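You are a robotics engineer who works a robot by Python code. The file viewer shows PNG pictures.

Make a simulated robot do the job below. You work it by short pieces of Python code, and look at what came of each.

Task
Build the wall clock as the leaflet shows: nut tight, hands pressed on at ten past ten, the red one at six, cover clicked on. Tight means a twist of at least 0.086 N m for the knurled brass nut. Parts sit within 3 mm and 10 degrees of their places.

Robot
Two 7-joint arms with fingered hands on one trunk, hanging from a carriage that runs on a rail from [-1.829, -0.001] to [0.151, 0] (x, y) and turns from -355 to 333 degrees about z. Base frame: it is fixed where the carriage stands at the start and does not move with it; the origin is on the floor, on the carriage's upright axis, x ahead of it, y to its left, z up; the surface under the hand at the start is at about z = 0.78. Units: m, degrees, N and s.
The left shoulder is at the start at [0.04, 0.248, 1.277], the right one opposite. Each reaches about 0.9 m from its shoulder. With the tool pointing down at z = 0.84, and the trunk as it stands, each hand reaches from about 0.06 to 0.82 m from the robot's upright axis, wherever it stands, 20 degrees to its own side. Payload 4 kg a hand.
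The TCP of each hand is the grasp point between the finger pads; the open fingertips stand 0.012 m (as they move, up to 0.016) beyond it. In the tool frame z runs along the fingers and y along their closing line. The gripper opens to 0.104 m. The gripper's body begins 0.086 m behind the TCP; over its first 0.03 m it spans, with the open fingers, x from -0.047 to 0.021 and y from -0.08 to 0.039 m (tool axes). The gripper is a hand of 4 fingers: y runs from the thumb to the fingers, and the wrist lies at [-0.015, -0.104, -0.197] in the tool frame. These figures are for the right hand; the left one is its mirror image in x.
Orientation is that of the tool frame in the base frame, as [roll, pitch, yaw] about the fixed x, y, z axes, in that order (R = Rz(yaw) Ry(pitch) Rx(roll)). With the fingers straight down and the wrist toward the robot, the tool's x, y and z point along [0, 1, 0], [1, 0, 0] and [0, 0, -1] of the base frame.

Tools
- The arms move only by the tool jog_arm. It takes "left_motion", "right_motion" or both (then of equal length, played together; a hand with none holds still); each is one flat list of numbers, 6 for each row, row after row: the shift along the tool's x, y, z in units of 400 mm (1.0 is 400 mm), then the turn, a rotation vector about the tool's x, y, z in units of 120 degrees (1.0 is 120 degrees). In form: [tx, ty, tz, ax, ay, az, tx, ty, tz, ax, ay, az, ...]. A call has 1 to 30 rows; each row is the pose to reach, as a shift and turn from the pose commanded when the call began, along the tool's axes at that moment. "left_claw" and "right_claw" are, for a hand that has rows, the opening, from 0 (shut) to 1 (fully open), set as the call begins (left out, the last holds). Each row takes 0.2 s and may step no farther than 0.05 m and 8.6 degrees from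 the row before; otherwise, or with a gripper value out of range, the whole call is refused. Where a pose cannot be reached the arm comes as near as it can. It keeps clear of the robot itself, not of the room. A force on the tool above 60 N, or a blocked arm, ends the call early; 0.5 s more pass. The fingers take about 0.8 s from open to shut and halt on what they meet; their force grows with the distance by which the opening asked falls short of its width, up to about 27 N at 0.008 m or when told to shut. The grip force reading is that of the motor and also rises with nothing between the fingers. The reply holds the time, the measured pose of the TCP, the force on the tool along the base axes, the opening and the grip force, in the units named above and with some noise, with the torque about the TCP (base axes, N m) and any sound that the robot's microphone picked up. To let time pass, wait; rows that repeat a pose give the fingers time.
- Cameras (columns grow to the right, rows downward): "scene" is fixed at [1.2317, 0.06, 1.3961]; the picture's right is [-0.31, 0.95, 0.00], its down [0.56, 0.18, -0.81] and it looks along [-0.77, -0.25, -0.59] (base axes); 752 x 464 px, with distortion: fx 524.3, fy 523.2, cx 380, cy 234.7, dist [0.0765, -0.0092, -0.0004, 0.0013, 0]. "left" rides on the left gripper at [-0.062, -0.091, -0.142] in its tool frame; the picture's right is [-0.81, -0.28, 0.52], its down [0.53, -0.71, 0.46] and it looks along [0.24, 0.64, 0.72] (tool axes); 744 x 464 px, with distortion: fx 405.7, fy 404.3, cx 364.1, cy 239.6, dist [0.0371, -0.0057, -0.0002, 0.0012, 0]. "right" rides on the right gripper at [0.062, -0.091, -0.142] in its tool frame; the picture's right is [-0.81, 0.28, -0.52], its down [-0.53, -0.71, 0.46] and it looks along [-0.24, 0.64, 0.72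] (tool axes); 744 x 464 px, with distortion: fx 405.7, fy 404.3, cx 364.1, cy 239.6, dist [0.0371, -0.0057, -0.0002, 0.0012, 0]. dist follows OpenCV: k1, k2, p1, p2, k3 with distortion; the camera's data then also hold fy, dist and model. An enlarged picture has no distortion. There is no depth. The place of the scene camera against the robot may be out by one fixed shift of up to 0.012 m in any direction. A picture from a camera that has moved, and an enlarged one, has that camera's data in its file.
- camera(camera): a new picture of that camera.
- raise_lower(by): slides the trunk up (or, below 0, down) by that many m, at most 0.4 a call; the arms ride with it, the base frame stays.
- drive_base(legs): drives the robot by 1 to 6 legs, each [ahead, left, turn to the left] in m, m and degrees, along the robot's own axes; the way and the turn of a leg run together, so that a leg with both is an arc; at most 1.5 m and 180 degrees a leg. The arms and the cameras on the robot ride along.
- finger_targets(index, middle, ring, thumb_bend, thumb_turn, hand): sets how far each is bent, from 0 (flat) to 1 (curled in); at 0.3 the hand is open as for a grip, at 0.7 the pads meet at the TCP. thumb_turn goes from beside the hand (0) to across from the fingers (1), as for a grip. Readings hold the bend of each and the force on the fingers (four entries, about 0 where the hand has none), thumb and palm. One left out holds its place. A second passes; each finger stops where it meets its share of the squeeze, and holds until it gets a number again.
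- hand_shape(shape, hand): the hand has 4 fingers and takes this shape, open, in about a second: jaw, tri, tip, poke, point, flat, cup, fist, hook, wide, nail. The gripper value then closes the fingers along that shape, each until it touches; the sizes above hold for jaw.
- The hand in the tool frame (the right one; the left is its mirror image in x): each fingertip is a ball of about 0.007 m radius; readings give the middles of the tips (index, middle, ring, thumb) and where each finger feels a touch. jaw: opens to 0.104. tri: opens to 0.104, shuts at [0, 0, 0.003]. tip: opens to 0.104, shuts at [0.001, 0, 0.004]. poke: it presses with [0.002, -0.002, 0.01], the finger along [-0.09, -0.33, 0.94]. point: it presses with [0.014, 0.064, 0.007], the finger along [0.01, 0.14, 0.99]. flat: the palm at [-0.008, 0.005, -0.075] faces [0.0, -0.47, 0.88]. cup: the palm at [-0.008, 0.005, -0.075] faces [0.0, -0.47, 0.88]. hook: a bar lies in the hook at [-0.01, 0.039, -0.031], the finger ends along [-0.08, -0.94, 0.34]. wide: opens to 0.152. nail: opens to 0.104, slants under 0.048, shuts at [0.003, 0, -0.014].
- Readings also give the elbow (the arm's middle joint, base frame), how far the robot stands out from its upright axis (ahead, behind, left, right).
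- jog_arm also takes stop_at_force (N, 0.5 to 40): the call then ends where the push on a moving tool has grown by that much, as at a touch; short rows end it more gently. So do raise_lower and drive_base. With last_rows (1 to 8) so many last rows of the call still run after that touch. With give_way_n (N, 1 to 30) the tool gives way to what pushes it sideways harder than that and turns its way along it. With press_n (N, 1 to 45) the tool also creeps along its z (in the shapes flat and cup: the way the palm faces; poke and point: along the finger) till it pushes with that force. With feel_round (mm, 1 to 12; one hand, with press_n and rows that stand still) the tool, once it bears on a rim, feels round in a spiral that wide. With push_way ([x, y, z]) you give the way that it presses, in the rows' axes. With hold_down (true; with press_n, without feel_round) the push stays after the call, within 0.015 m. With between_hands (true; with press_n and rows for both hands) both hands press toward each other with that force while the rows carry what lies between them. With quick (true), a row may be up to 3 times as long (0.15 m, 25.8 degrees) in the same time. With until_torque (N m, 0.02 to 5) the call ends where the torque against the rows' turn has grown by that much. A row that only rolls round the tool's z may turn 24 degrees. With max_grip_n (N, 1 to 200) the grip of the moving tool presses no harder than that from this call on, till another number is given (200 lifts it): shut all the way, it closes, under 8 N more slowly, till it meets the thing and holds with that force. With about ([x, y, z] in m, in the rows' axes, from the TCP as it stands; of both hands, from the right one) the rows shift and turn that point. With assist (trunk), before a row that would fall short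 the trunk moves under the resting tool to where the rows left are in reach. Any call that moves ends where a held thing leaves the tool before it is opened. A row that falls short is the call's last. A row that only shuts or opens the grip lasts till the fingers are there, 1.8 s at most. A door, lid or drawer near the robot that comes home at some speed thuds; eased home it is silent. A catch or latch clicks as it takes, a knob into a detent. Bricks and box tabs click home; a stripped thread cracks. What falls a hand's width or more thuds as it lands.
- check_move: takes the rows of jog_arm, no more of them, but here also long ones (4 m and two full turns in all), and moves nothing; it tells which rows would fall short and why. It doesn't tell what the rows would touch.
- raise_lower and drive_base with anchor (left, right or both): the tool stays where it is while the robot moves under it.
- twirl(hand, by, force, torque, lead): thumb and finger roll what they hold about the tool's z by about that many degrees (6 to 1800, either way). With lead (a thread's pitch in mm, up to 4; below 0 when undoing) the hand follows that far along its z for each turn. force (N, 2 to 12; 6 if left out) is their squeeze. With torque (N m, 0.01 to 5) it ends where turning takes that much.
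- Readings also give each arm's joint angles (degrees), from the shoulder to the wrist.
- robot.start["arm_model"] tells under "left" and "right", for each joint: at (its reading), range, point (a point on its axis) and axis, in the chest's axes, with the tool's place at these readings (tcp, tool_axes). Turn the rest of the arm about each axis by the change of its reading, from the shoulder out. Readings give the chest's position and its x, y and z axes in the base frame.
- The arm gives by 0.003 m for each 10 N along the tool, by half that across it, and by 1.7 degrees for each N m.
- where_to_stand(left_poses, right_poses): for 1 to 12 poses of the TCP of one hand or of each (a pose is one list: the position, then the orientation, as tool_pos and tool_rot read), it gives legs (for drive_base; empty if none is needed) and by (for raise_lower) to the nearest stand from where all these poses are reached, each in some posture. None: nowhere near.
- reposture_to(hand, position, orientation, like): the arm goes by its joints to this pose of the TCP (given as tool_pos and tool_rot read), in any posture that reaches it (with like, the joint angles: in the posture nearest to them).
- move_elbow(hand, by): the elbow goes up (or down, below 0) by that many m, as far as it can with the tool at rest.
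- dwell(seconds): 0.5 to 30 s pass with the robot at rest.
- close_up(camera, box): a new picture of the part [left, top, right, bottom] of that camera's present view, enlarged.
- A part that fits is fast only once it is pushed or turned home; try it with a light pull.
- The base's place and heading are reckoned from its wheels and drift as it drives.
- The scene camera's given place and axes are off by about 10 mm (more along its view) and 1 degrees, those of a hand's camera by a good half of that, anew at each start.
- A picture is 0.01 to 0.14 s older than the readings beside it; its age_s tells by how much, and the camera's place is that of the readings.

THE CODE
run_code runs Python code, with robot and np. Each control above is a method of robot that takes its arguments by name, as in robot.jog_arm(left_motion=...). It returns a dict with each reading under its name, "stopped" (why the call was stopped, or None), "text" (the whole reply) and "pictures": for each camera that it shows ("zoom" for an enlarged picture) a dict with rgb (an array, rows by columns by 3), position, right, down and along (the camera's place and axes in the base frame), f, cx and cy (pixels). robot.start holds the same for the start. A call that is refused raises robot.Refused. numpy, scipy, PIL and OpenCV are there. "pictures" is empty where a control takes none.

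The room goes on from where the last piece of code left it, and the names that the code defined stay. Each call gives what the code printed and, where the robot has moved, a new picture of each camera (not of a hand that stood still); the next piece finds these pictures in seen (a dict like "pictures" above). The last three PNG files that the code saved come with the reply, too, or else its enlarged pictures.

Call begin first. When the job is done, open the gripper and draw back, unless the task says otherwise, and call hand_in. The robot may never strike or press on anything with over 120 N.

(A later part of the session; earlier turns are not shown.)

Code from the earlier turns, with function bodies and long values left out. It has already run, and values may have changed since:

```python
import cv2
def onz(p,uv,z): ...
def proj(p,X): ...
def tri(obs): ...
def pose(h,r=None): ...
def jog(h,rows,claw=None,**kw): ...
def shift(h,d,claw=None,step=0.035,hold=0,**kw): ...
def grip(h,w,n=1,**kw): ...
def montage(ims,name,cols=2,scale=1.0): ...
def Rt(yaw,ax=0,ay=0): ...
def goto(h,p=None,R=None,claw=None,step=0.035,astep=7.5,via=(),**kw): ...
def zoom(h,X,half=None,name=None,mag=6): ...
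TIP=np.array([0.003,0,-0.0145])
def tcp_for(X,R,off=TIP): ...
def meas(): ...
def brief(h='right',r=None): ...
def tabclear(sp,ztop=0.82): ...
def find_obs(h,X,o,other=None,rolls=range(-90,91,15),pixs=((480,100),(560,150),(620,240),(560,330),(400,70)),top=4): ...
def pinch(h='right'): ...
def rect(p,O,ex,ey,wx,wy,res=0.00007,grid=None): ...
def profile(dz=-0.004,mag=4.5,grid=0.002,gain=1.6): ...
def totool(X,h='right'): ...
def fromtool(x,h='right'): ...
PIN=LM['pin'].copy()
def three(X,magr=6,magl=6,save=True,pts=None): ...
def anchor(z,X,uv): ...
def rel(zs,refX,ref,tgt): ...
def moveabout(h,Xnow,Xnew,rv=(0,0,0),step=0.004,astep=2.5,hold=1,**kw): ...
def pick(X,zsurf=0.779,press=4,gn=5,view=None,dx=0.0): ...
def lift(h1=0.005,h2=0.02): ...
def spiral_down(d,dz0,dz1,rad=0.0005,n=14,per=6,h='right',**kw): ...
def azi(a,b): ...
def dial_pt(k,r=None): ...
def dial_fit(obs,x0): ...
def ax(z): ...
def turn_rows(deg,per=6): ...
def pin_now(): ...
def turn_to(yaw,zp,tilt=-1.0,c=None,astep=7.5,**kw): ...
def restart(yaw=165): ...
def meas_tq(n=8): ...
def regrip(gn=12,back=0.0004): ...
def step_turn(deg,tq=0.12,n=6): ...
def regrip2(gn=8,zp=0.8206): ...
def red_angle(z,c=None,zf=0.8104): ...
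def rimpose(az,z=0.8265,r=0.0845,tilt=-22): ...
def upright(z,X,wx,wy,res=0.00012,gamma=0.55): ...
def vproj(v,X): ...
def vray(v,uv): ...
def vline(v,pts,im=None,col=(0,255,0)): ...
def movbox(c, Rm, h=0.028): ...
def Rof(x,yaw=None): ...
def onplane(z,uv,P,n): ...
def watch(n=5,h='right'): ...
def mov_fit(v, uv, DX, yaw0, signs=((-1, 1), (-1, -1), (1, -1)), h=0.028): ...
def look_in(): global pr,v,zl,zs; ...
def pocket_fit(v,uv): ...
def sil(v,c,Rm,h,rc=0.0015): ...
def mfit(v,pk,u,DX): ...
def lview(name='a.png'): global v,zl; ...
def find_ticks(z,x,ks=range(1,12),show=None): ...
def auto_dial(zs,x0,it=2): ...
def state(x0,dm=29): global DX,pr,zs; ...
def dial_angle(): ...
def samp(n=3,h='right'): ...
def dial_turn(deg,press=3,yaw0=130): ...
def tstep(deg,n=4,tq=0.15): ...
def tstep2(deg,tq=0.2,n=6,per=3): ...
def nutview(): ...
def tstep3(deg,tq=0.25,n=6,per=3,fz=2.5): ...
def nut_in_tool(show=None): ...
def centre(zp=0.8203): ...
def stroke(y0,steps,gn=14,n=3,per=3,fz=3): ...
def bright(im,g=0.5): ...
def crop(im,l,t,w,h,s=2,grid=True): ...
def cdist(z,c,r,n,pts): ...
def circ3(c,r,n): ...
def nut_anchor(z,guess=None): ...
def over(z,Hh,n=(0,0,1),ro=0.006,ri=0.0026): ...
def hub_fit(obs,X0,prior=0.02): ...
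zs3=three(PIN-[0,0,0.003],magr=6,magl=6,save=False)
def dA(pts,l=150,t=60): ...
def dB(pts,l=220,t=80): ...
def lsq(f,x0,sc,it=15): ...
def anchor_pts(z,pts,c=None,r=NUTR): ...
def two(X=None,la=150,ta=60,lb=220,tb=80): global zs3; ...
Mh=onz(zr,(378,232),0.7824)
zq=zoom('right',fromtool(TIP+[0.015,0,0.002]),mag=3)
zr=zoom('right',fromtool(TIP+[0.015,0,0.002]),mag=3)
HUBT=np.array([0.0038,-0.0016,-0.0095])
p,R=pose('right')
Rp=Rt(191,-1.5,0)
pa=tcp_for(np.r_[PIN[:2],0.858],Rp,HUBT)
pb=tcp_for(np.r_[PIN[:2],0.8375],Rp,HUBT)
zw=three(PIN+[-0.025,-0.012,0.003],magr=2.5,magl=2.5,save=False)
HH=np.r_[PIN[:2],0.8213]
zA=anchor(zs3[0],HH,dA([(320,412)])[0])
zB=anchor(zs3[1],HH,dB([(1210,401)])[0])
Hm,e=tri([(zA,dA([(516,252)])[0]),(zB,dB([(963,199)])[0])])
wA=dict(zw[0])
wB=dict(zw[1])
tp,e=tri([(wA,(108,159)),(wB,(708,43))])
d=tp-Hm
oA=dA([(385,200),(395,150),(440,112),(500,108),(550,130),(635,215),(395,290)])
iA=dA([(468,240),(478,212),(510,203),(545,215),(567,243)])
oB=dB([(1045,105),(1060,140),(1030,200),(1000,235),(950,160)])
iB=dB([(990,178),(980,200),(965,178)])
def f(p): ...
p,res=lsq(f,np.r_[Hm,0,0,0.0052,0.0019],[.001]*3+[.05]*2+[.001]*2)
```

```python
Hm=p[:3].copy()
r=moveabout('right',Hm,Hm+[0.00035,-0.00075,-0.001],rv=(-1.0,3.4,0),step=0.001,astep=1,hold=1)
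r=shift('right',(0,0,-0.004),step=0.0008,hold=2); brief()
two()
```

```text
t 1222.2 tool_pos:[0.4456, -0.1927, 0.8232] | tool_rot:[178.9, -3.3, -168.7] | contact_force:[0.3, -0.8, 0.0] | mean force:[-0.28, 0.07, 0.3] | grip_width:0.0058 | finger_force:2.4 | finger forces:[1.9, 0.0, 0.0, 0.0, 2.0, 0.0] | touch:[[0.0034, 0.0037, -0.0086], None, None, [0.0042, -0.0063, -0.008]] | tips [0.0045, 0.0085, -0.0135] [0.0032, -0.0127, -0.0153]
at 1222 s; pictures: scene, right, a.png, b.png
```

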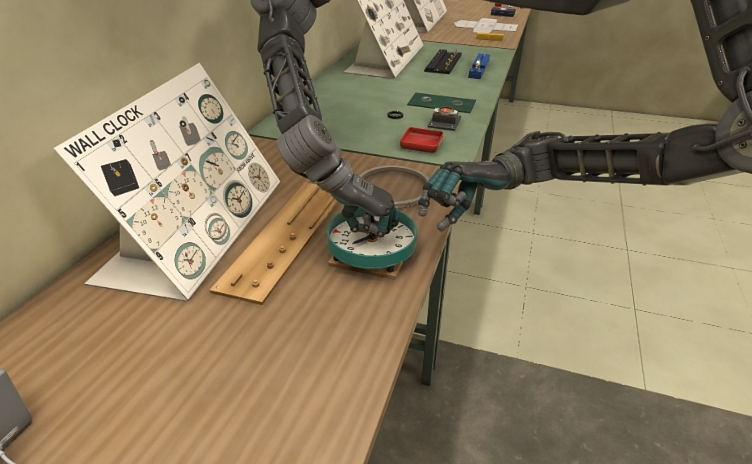

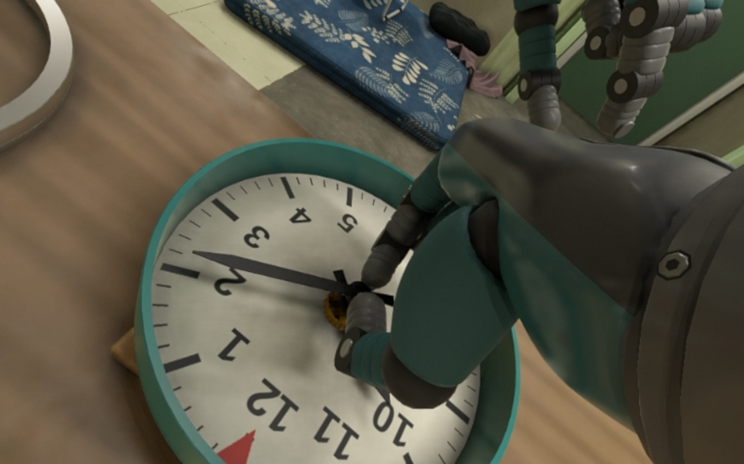

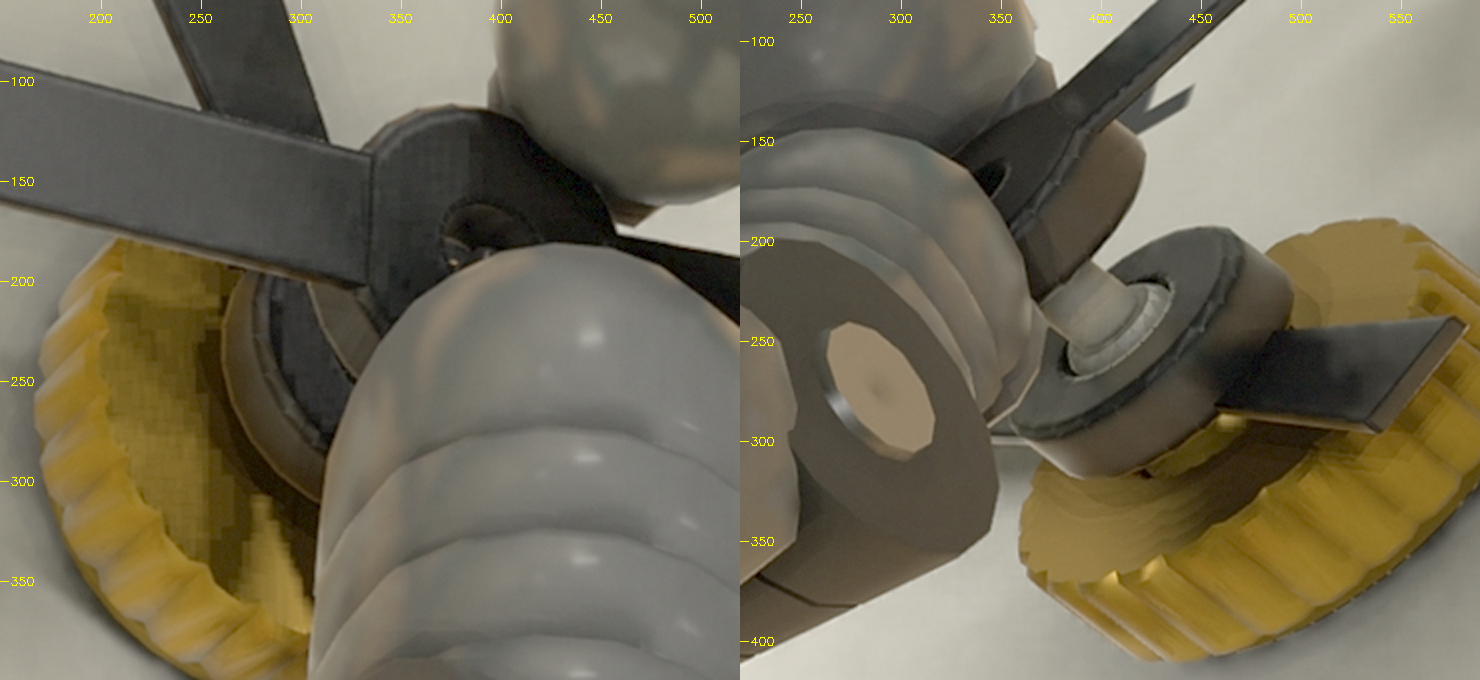

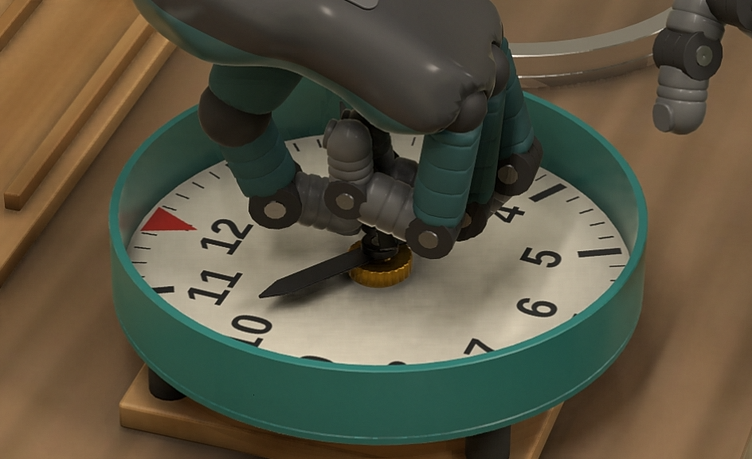

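```python
zB=anchor(zs3[1],HH,dB([(1118,330)])[0])
zA=anchor_pts(zs3[0],dA([(270,285),(268,320),(277,372),(300,420),(325,452)]),c=HH,r=0.0056)
print('pin in right',(proj(zA,PIN)-[150,60])*2)
Hm,e=tri([(zA,dA([(491,252)])[0]),(zB,dB([(968,195)])[0])]); print('hub',(Hm-PIN)*1000,e,totool(Hm))
zA2=anchor(zs3[0],PIN-[0,0,0.0002],dA([(478,268)])[0])
Hm2,e=tri([(zA2,dA([(491,252)])[0]),(zB,dB([(968,195)])[0])]); print('hub',(Hm2-PIN)*1000,e)
montage([crop(over(zA,Hm,(0,0,1),0.0057,0.002),150,60,370,340),crop(over(zB,Hm,(0,0,1),0.0057,0.002),220,80,370,340)],'a.png')
```

```text
anchor mm [-0.7   1.55] res [ 1.3 -0.7 -1.2 -0.3  1.3]
pin in right [495.1091 266.5108]
hub [-0.5965 -0.3515  1.0258] [3.4616196423364236e-05, 3.4616196423542804e-05] [ 0.0048 -0.0017 -0.0068]
hub [-0.3684 -0.243   1.1476] [0.00024574924321967576, 0.0002457492432196972]
at 1222 s; pictures: a.png
```

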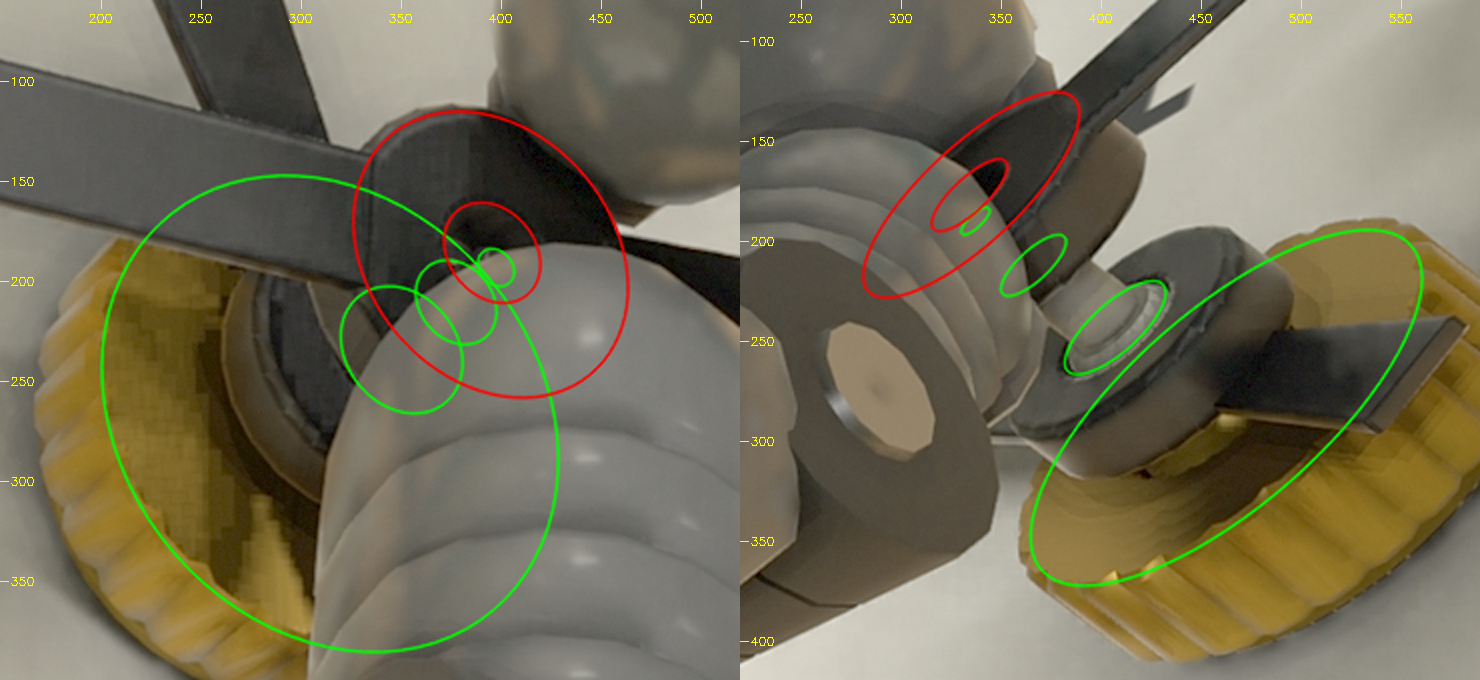

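```python
def pdown(f,n=8,h='right',**kw):
    R=pose(h)[1]; return jog(h,[np.zeros(6)]*n,press_n=f,push_way=[float(t) for t in R.T@np.array([0,0,-1.])],**kw)
r=shift('right',(0.00045,0.0003,-0.0003),step=0.001,hold=1); brief()
r=pdown(3); brief(); two()
```

```text
t 1222.7 tool_pos:[0.4469, -0.1917, 0.8234] | tool_rot:[178.9, -3.3, -168.7] | contact_force:[-0.4, -0.1, 0.5] | grip_width:0.0058 | finger_force:2.4 | finger forces:[1.9, 0.0, 0.1, 0.0, 2.0, 0.1] | touch:[[0.0025, 0.0049, -0.0076], None, None, [0.0033, -0.0077, -0.0071]] | tips [0.0045, 0.0085, -0.0135] [0.0032, -0.0127, -0.0153]
t 1224.8 tool_pos:[0.4464, -0.192, 0.8174] | tool_rot:[178.9, -3.4, -168.7] | contact_force:[-0.2, 1.0, 3.9] | mean force:[-0.29, 0.12, 1.73] | grip_width:0.0061 | finger_force:6.0 | finger forces:[6.0, 0.0, 0.0, 0.0, 6.3, 0.0] | touch:[[0.0028, 0.0039, -0.0085], None, None, [0.0039, -0.0069, -0.0091]] | tips [0.0045, 0.0085, -0.0135] [0.0021, -0.0124, -0.0153]
at 1225 s; pictures: scene, right, a.png, b.png
```

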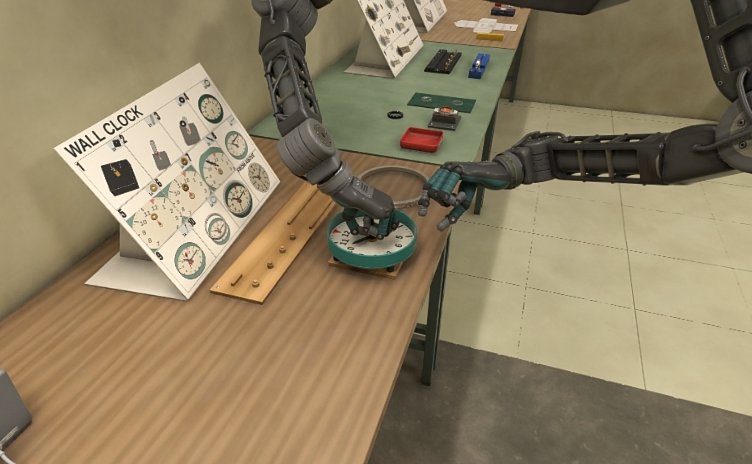

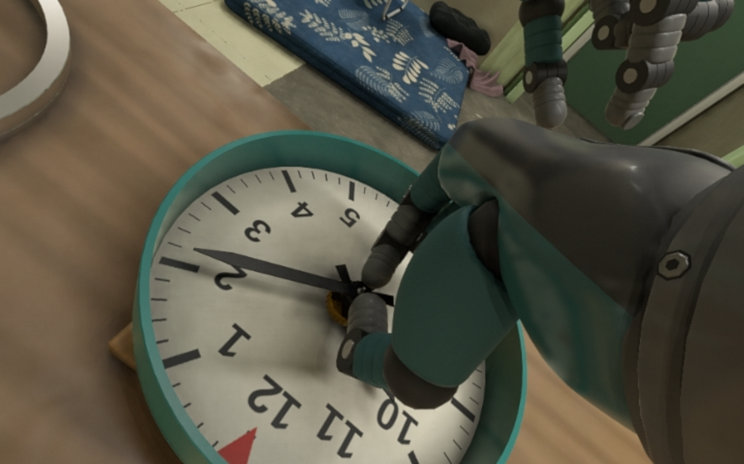

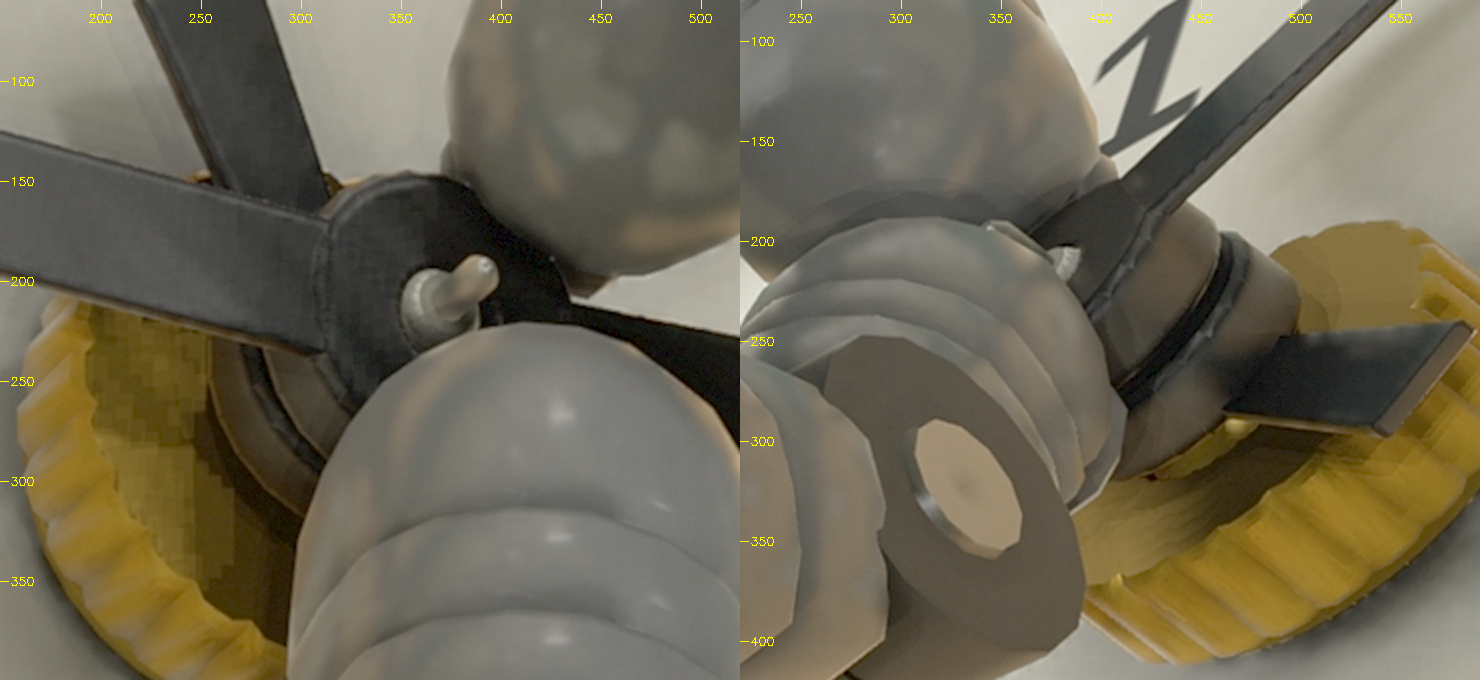

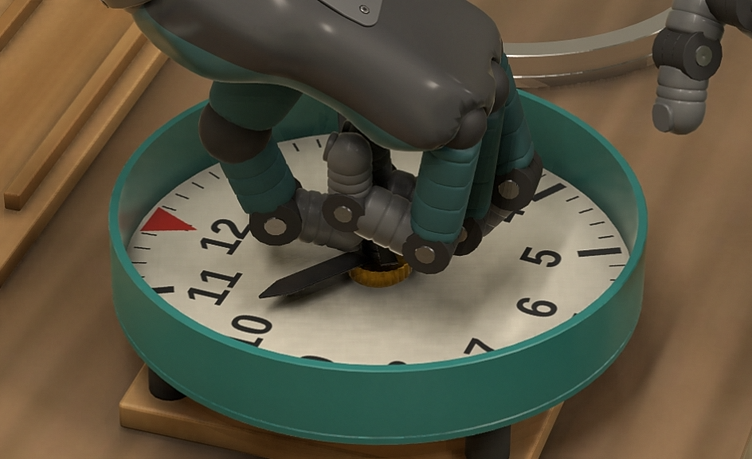

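```python
print([l for l in r['text'].split('\n') if 'heard' in l])
r=pdown(6); brief(); two()
```

```text
[]
t 1226.6 tool_pos:[0.4465, -0.1916, 0.817] | tool_rot:[178.9, -3.4, -168.7] | contact_force:[-2.0, 0.1, 4.6] | mean force:[-1.45, 0.0, 5.6] | grip_width:0.0062 | finger_force:5.7 | finger forces:[6.6, 0.0, 0.0, 0.1, 6.7, 0.0] | touch:[[0.0019, 0.0037, -0.0084], None, None, [0.0034, -0.0068, -0.0094]] | tips [0.0045, 0.0085, -0.0135] [0.0016, -0.0124, -0.0157]
at 1227 s; pictures: scene, a.png, b.png
```

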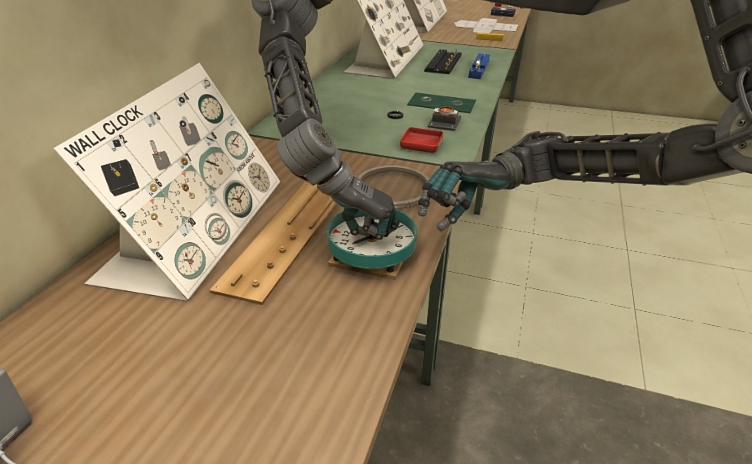

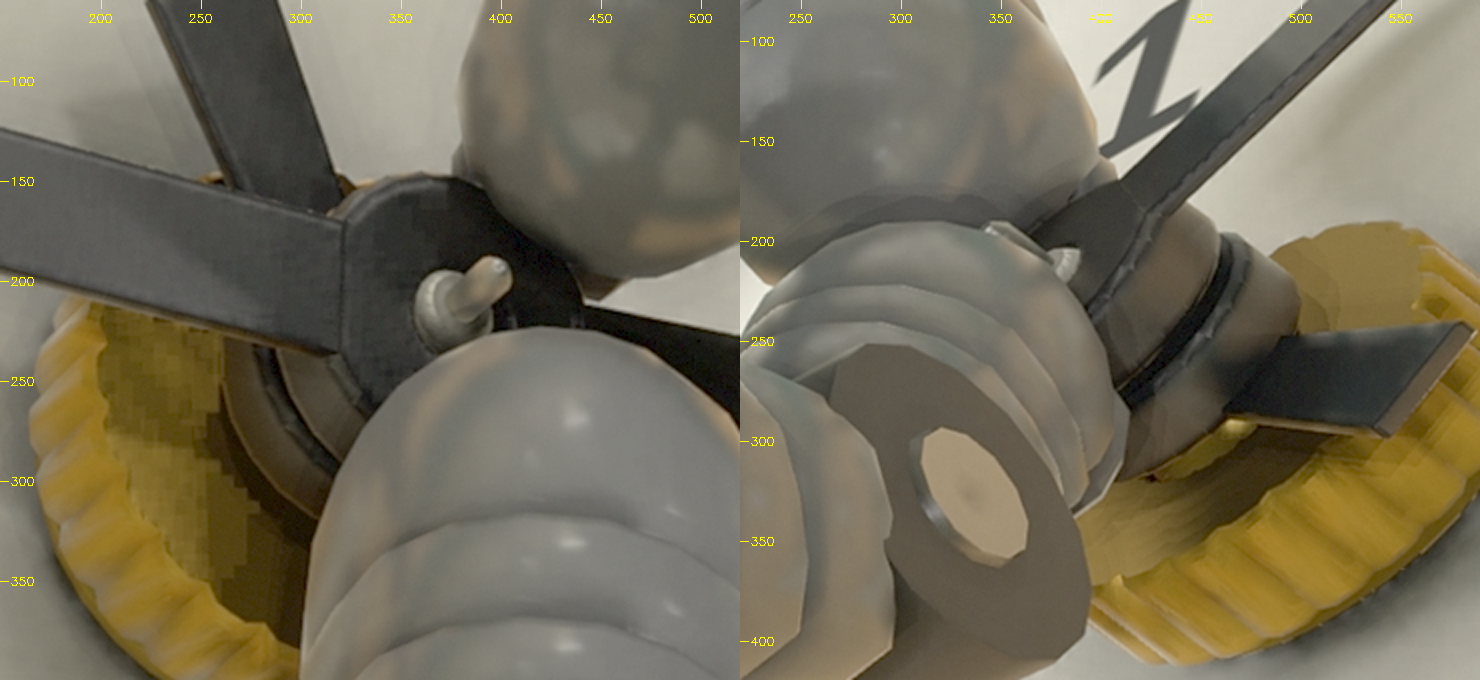

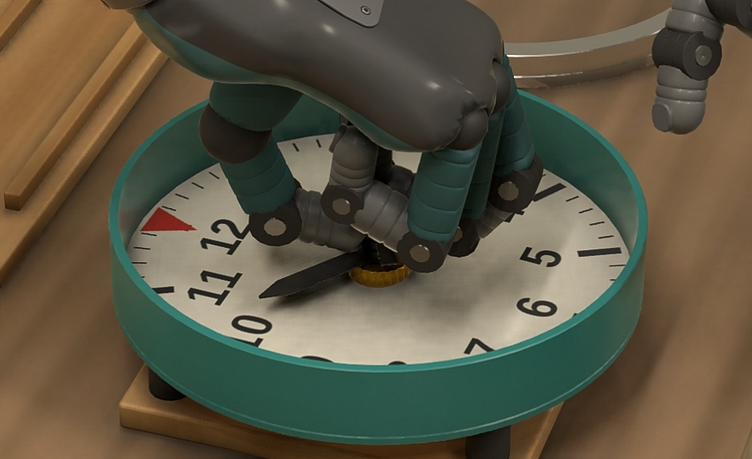

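```python
ims=[]
for k in range(8):
    r=shift('right',(0,0,0.0012 if k==0 else 0.0005),step=0.0005,hold=4); F=r['right_mean force']; print(k,r['right_tool_pos'],F,r['right_finger forces'],[l for l in r['text'].split('\n') if 'heard' in l])
    if F[2]<-0.9: break
two()
```

```text
0 [0.4465, -0.1919, 0.8172] [-0.99, 0.91, 3.66] [6.2, 0.0, 0.0, 0.1, 5.4, 0.0] []
1 [0.4465, -0.1919, 0.8172] [-1.13, 0.97, 3.35] [6.2, 0.0, 0.0, 0.0, 5.3, 0.0] []
2 [0.4466, -0.1919, 0.8176] [-1.12, -0.11, 3.76] [5.8, 0.0, 0.0, 0.0, 6.8, 0.0] []
3 [0.4464, -0.192, 0.8178] [0.02, -0.21, 2.57] [5.6, 0.0, 0.1, 0.0, 6.1, 0.1] []
4 [0.4459, -0.192, 0.8179] [0.56, 0.51, 1.15] [3.3, 0.0, 0.0, 0.1, 3.3, 0.0] []
5 [0.4459, -0.192, 0.8179] [0.11, 0.5, 0.23] [3.4, 0.1, 0.0, 0.0, 3.2, 0.1] []
6 [0.4459, -0.192, 0.8179] [0.39, 0.09, 0.51] [3.4, 0.1, 0.0, 0.0, 3.4, 0.1] []
7 [0.4459, -0.192, 0.8179] [0.04, 0.71, 0.42] [3.3, 0.1, 0.0, 0.0, 3.3, 0.1] []
at 1236 s; pictures: scene, a.png, b.png
```

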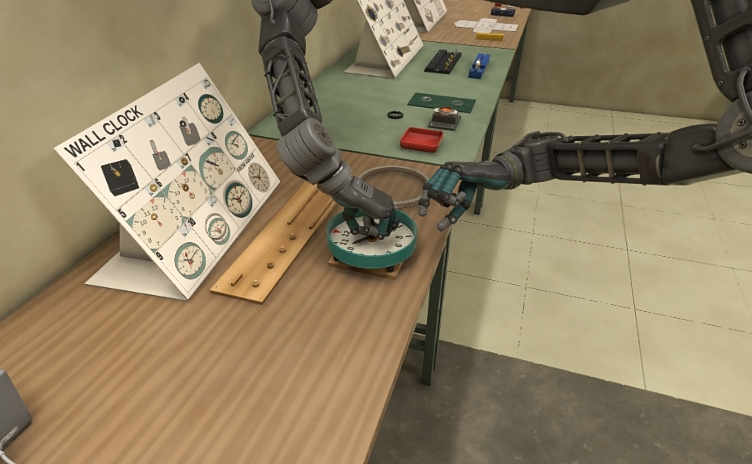

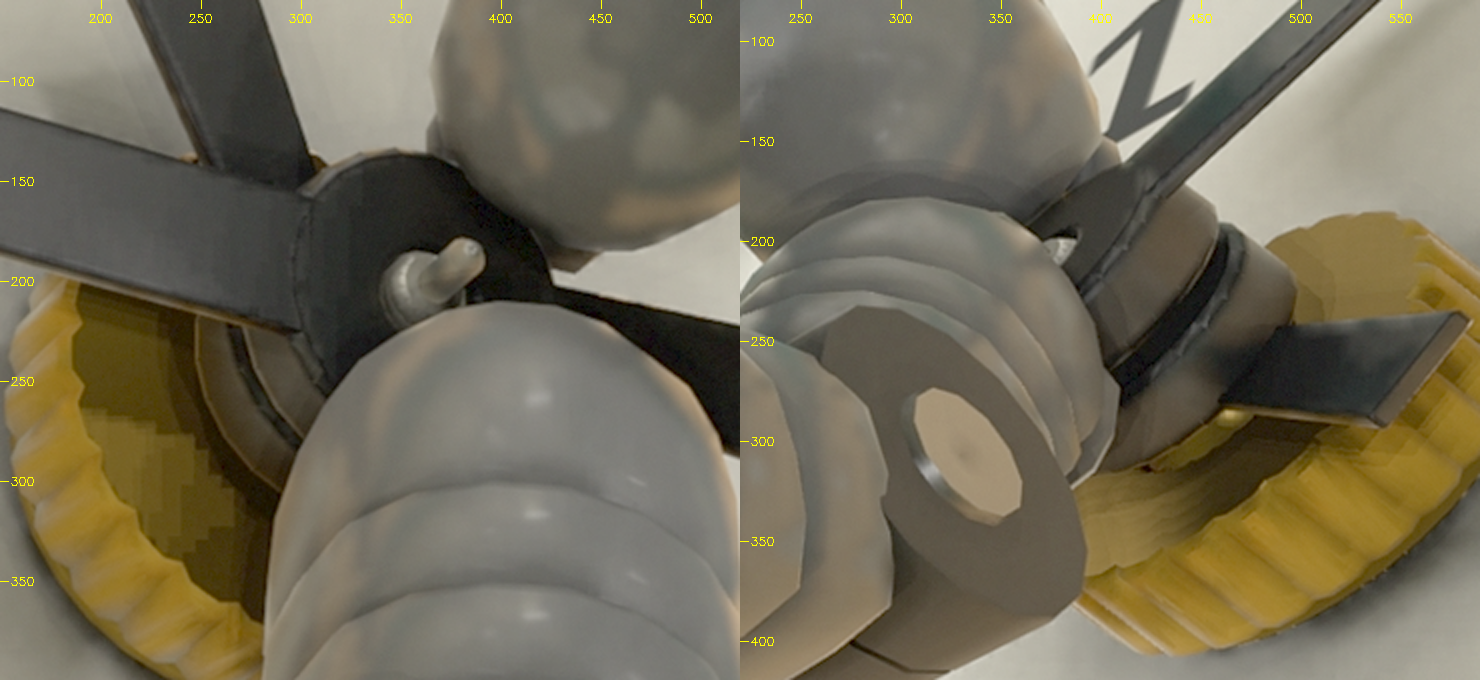

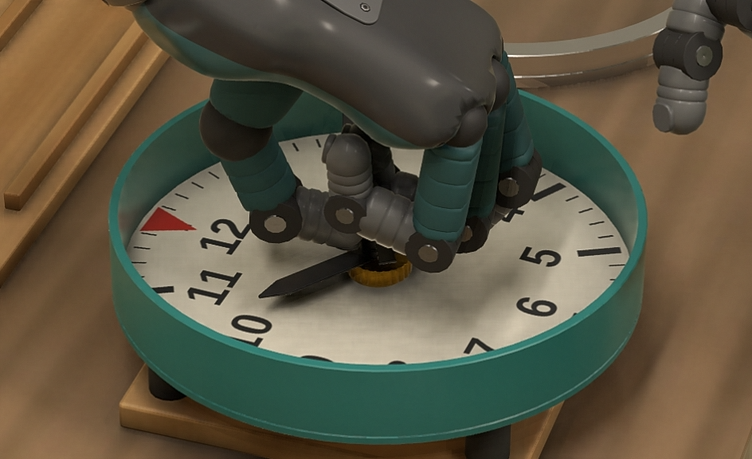

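```python
for k in range(3):
    r=shift('right',(0,0,0.0007),step=0.0007,hold=5); F=r['right_mean force']; print(k,r['right_tool_pos'],F,r['right_finger forces'],[l for l in r['text'].split('\n') if 'heard' in l])
    if F[2]<-0.8 or r['right_tool_pos'][2]>0.8188: break
samp(2); two()
```

```text
0 [0.4466, -0.1932, 0.8193] [-0.06, -0.18, -0.13] [2.9, 0.1, 0.0, 0.0, 3.3, 0.1] []
   1237.8 [-0.04, 0.1, -0.32] [-0.02, -0.01, -0.02] [2.8, 0.1, 0.0, 0.1, 3.2, 0.0] [[0.0067, 0.0041, -0.0076], None, None, [0.0051, -0.0067, -0.0089]] [0.4465, -0.1931, 0.8193]
   1238.3 [-0.24, -0.16, -0.07] [-0.01, 0.0, -0.02] [2.8, 0.0, 0.0, 0.0, 3.1, 0.0] [[0.0072, 0.0043, -0.0065], None, None, [0.0055, -0.0075, -0.0098]] [0.4465, -0.1931, 0.8193]
at 1238 s; pictures: scene, a.png, b.png
```

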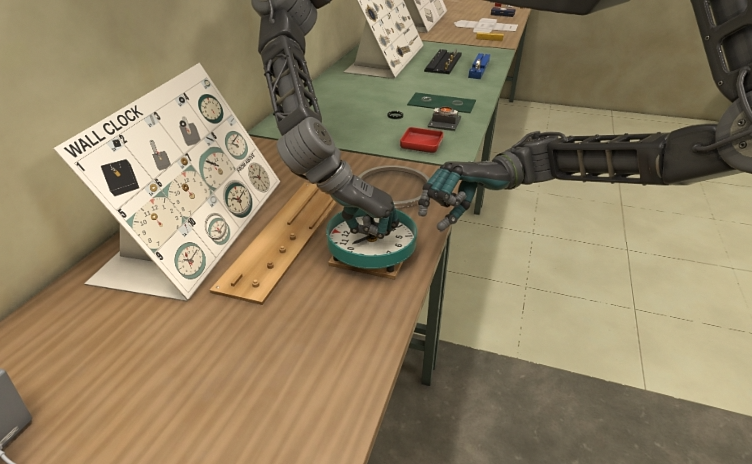

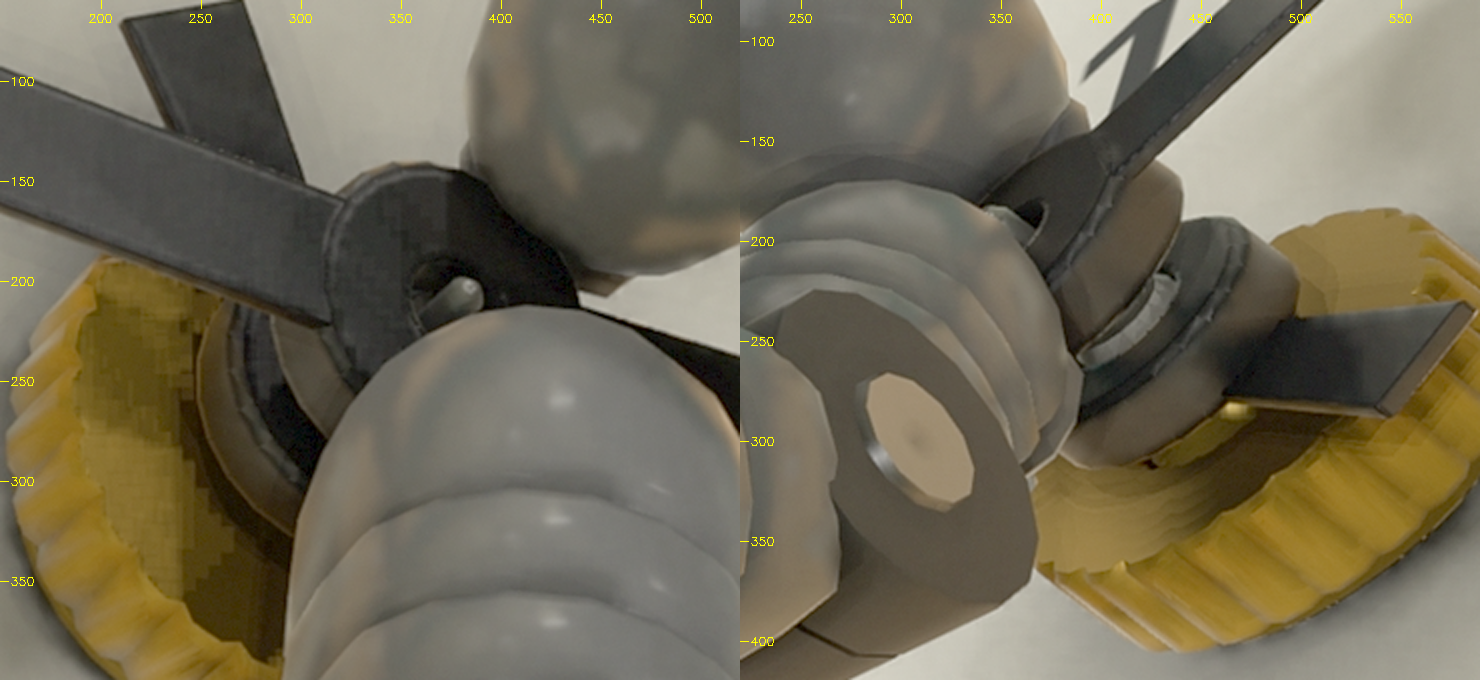

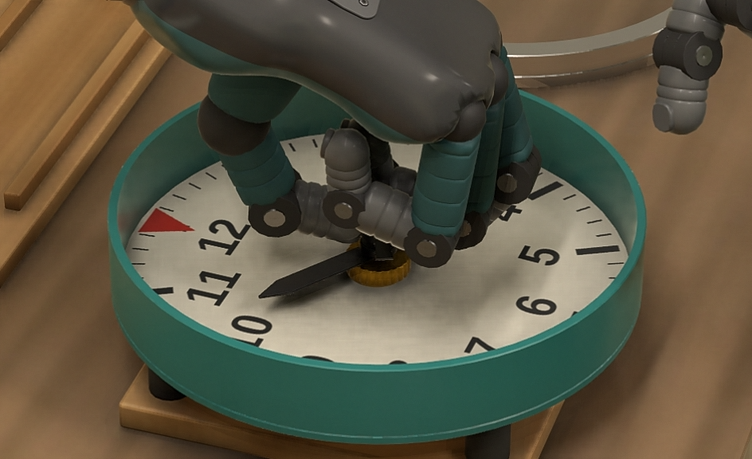

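```python
def hand_az(z,zh,r0,r1,a0,span=20,c=None,red=False,show=None):
    c=PIN if c is None else c
    a=np.radians(np.arange(a0-span,a0+span,0.1)); out=[]
    for r_ in np.linspace(r0,r1,8):
        uv=proj(z,np.c_[c[0]+r_*np.cos(a),c[1]+r_*np.sin(a),zh+0*a]).astype(np.float32)
        px=cv2.remap(z['rgb'],uv[None,:,0],uv[None,:,1],cv2.INTER_LINEAR)[0].astype(float)
        m=(px[:,0]>1.7*px[:,1]+8) if red else (px.mean(1)<0.55*np.percentile(px.mean(1),70))
        out.append(np.degrees(a[m].mean()) if m.any() else np.nan)
    return np.round(out,1)
zw=three(PIN+[-0.025,-0.012,-0.003],magr=2.5,magl=2.5,save=False); montage([zw[0]['rgb'],zw[1]['rgb']],'c.png')
print(dial_angle())
```

```text
(np.float64(-92.6), np.float64(-93.2), 270)
at 1238 s; pictures: c.png
```

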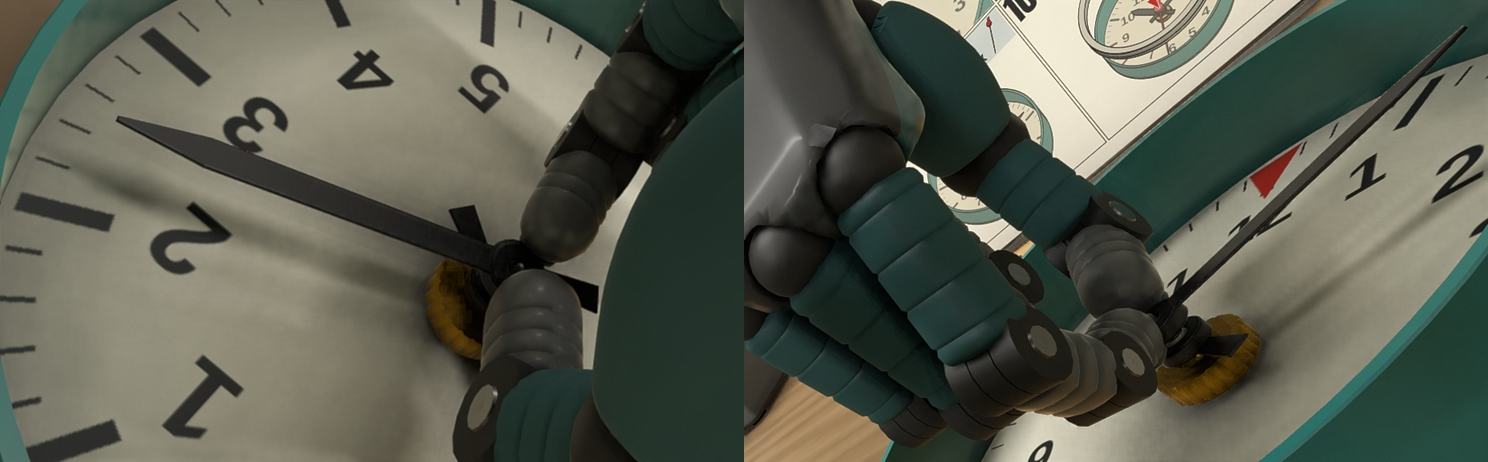

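```python
zA=anchor(zs3[0],PIN,dA([(470,288)])[0]); zB=anchor(zs3[1],HH,dB([(1124,320)])[0])
wA=dict(zw[0]); wA['position']=wA['position']+zA['position']-zs3[0]['position']; wB=dict(zw[1]); wB['position']=wB['position']+zB['position']-zs3[1]['position']
Hm,e=tri([(zA,dA([(455,305)])[0]),(zB,dB([(1012,232)])[0])]); print('hub',(Hm-PIN)*1000,e)
tp,e=tri([(wA,(118,119)),(wB,(722,28))]); d=tp-Hm; print('tip',d,e,'az',np.degrees(np.arctan2(d[1],d[0])),'slope',np.degrees(np.arcsin(d[2]/np.linalg.norm(d))))
```

```text
hub [ 0.0143  0.0649 -1.5603] [0.00014018975926467713, 0.00014018975926462034]
tip [-0.0641 -0.028   0.0033] [7.283457300621473e-05, 7.283457300638636e-05] az -156.40473800814144 slope 2.710166157613669
at 1238 s; pictures: none, as the robot has not moved
```

```python
r=moveabout('right',Hm,Hm,rv=(1.0,-2.3,5.0),step=0.001,astep=1,hold=1); brief()
r=pdown(1.5,n=6); brief()
r=grip('right',0.012,3); brief()
z0=pose('right')[0][2]
two()
zw=three(PIN+[-0.025,-0.012,-0.003],magr=2.5,magl=2.5,save=False); montage([zw[0]['rgb'],zw[1]['rgb']],'c.png')
```

```text
t 1240.0 tool_pos:[0.4469, -0.1931, 0.821] | tool_rot:[178.7, -1.0, -164.0] | contact_force:[1.1, 0.1, 0.4] | grip_width:0.0057 | finger_force:3.3 | finger forces:[2.6, 0.0, 0.1, 0.0, 2.9, 0.1] | touch:[[0.0073, 0.0038, -0.0071], None, None, [0.0054, -0.007, -0.0091]] | tips [0.0043, 0.0091, -0.0126] [0.0029, -0.0113, -0.0153]
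t 1241.7 tool_pos:[0.4471, -0.1922, 0.819] | tool_rot:[178.7, -1.0, -164.0] | contact_force:[-0.4, 0.7, 1.7] | mean force:[-0.49, -0.13, 1.09] | grip_width:0.0058 | finger_force:6.2 | finger forces:[4.5, 0.0, 0.1, 0.0, 4.3, 0.0] | touch:[[0.0072, 0.0036, -0.0079], None, None, [0.0052, -0.0069, -0.0088]] | tips [0.0039, 0.009, -0.0145] [0.0029, -0.0113, -0.0153]
t 1243.2 tool_pos:[0.4466, -0.192, 0.8165] | tool_rot:[178.7, -1.0, -164.0] | contact_force:[0.1, -0.7, -0.1] | mean force:[0.04, 0.28, 0.72] | grip_width:0.0126 | finger_force:0.1 | finger forces:[0.0, 0.0, 0.1, 0.0, 0.1, 0.1] | tips [0.0029, 0.0145, -0.0141] [0.0028, -0.0146, -0.0147]
at 1243 s; pictures: scene, right, a.png, b.png, c.png
```

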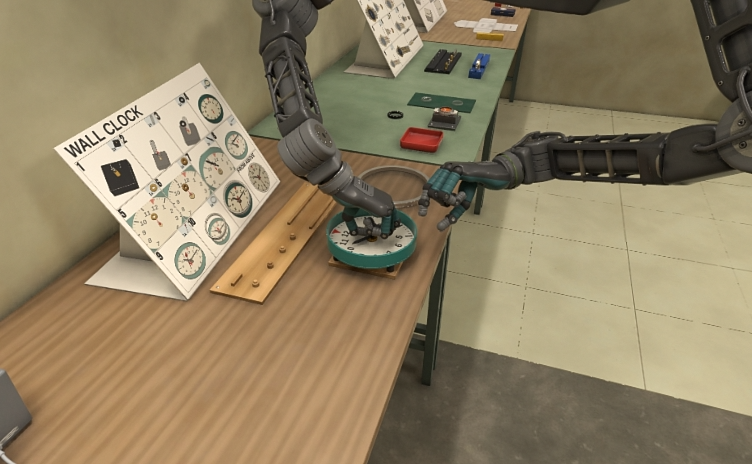

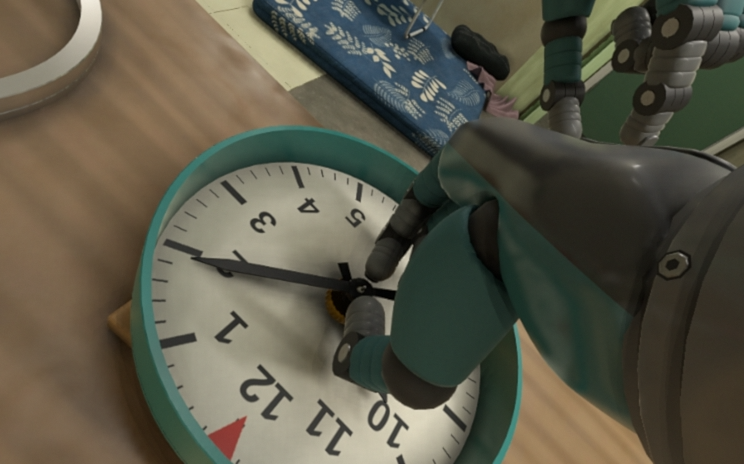

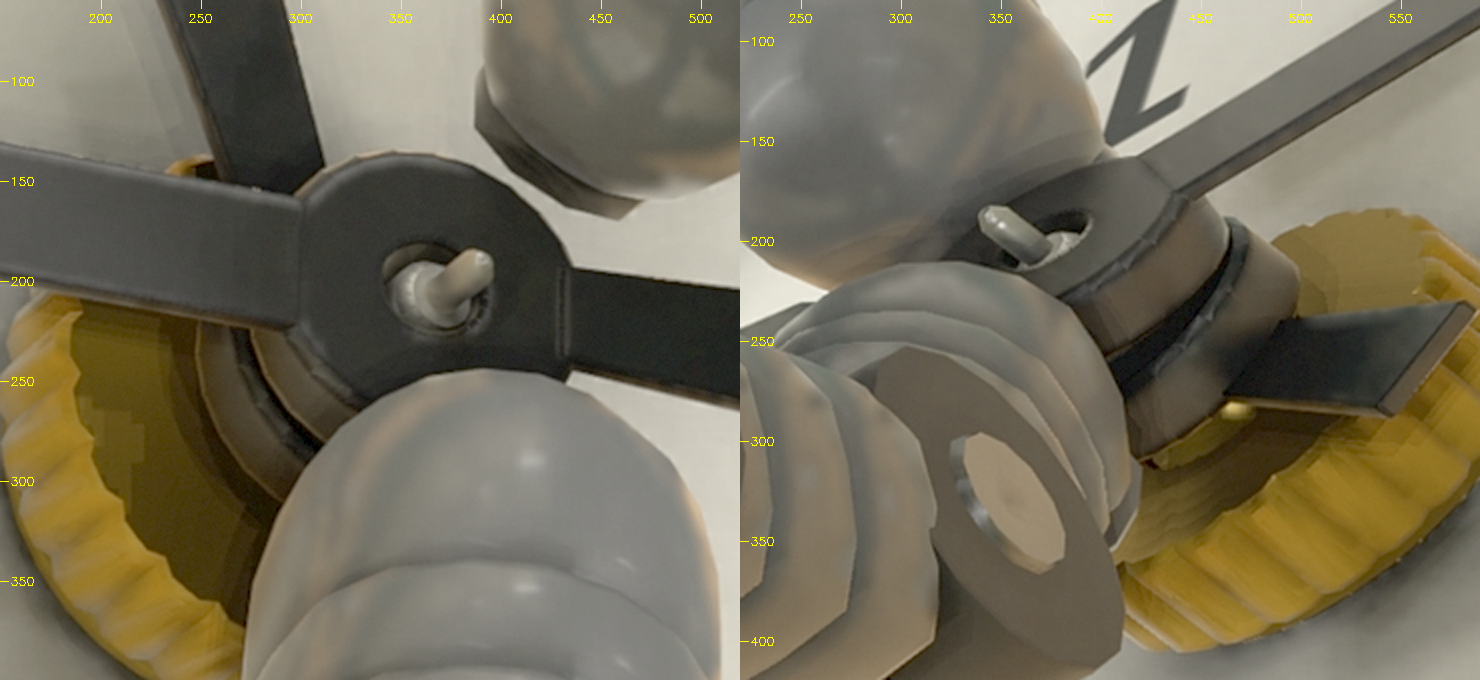

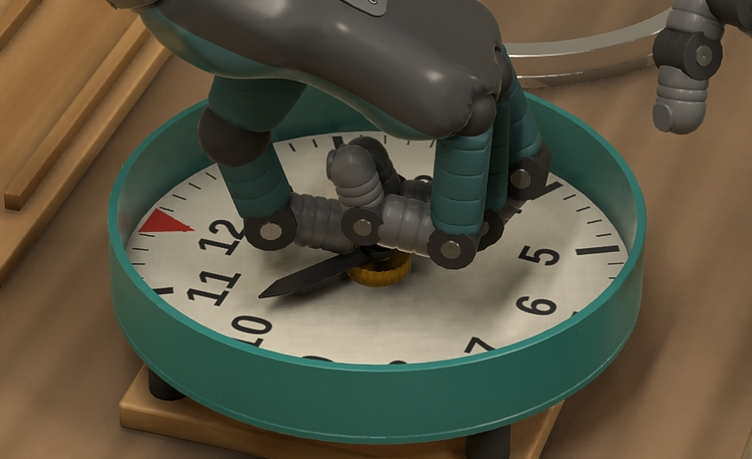

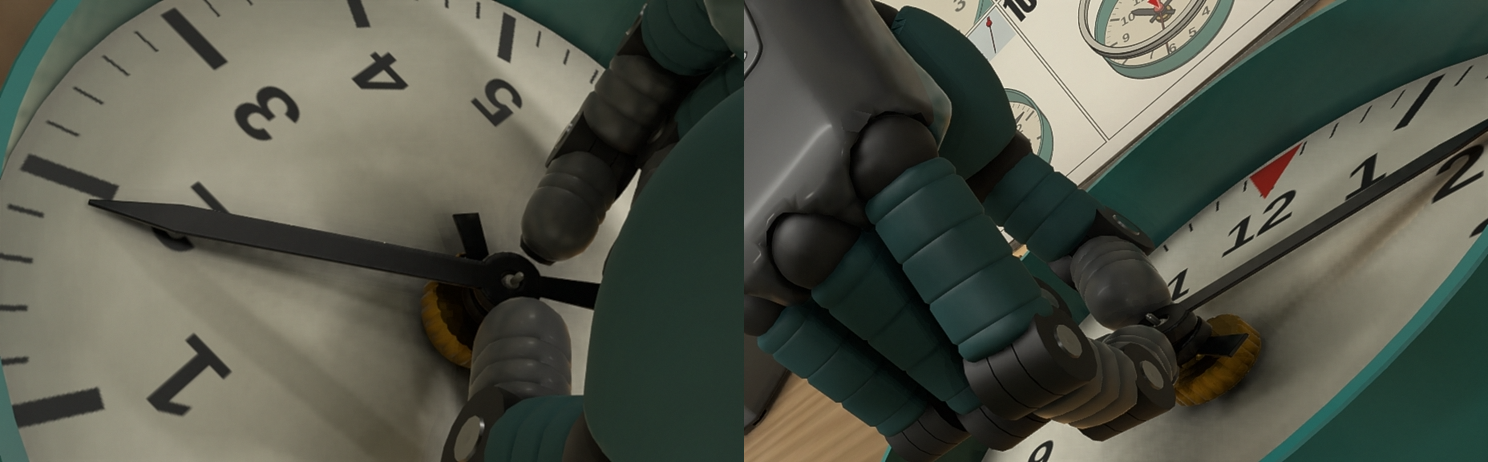

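```python
Hm=np.r_[PIN[:2],0.8263]
zA=anchor(zs3[0],PIN,dA([(480,262)])[0]); 
tpx=onz(dict(zw[0],position=zw[0]['position']+zA['position']-zs3[0]['position']),(89,202),0.8125); print(tpx-Hm,np.degrees(np.arctan2(*(tpx-Hm)[[1,0]])),np.linalg.norm(tpx-Hm))
print('hub in tool',totool(onz(zs3[0],dA([(438,288)])[0],0.8263)))
bd=np.array([np.cos(np.radians(-151)),np.sin(np.radians(-151)),0]); axd=np.cross([0,0,1.],bd)
r=shift('right',(0,0,0.003),step=0.001,hold=1)
r=moveabout('right',Hm,Hm,rv=axd*9,step=0.002,astep=1.5,hold=2); brief()
two()
```

```text
[-0.0584 -0.0367 -0.0138] -147.87236192898632 0.07030163423803981
hub in tool [ 0.0062  0.0002 -0.0097]
t 1246.0 tool_pos:[0.4473, -0.1914, 0.8219] | tool_rot:[176.6, 7.6, -164.1] | contact_force:[0.6, 0.8, 0.5] | mean force:[0.11, -0.37, -0.04] | grip_width:0.0127 | finger_force:0.1 | finger forces:[0.0, 0.0, 0.0, 0.0, 0.1, 0.0] | tips [0.0029, 0.0145, -0.0141] [0.0028, -0.0146, -0.0147]
at 1246 s; pictures: scene, right, a.png, b.png
```

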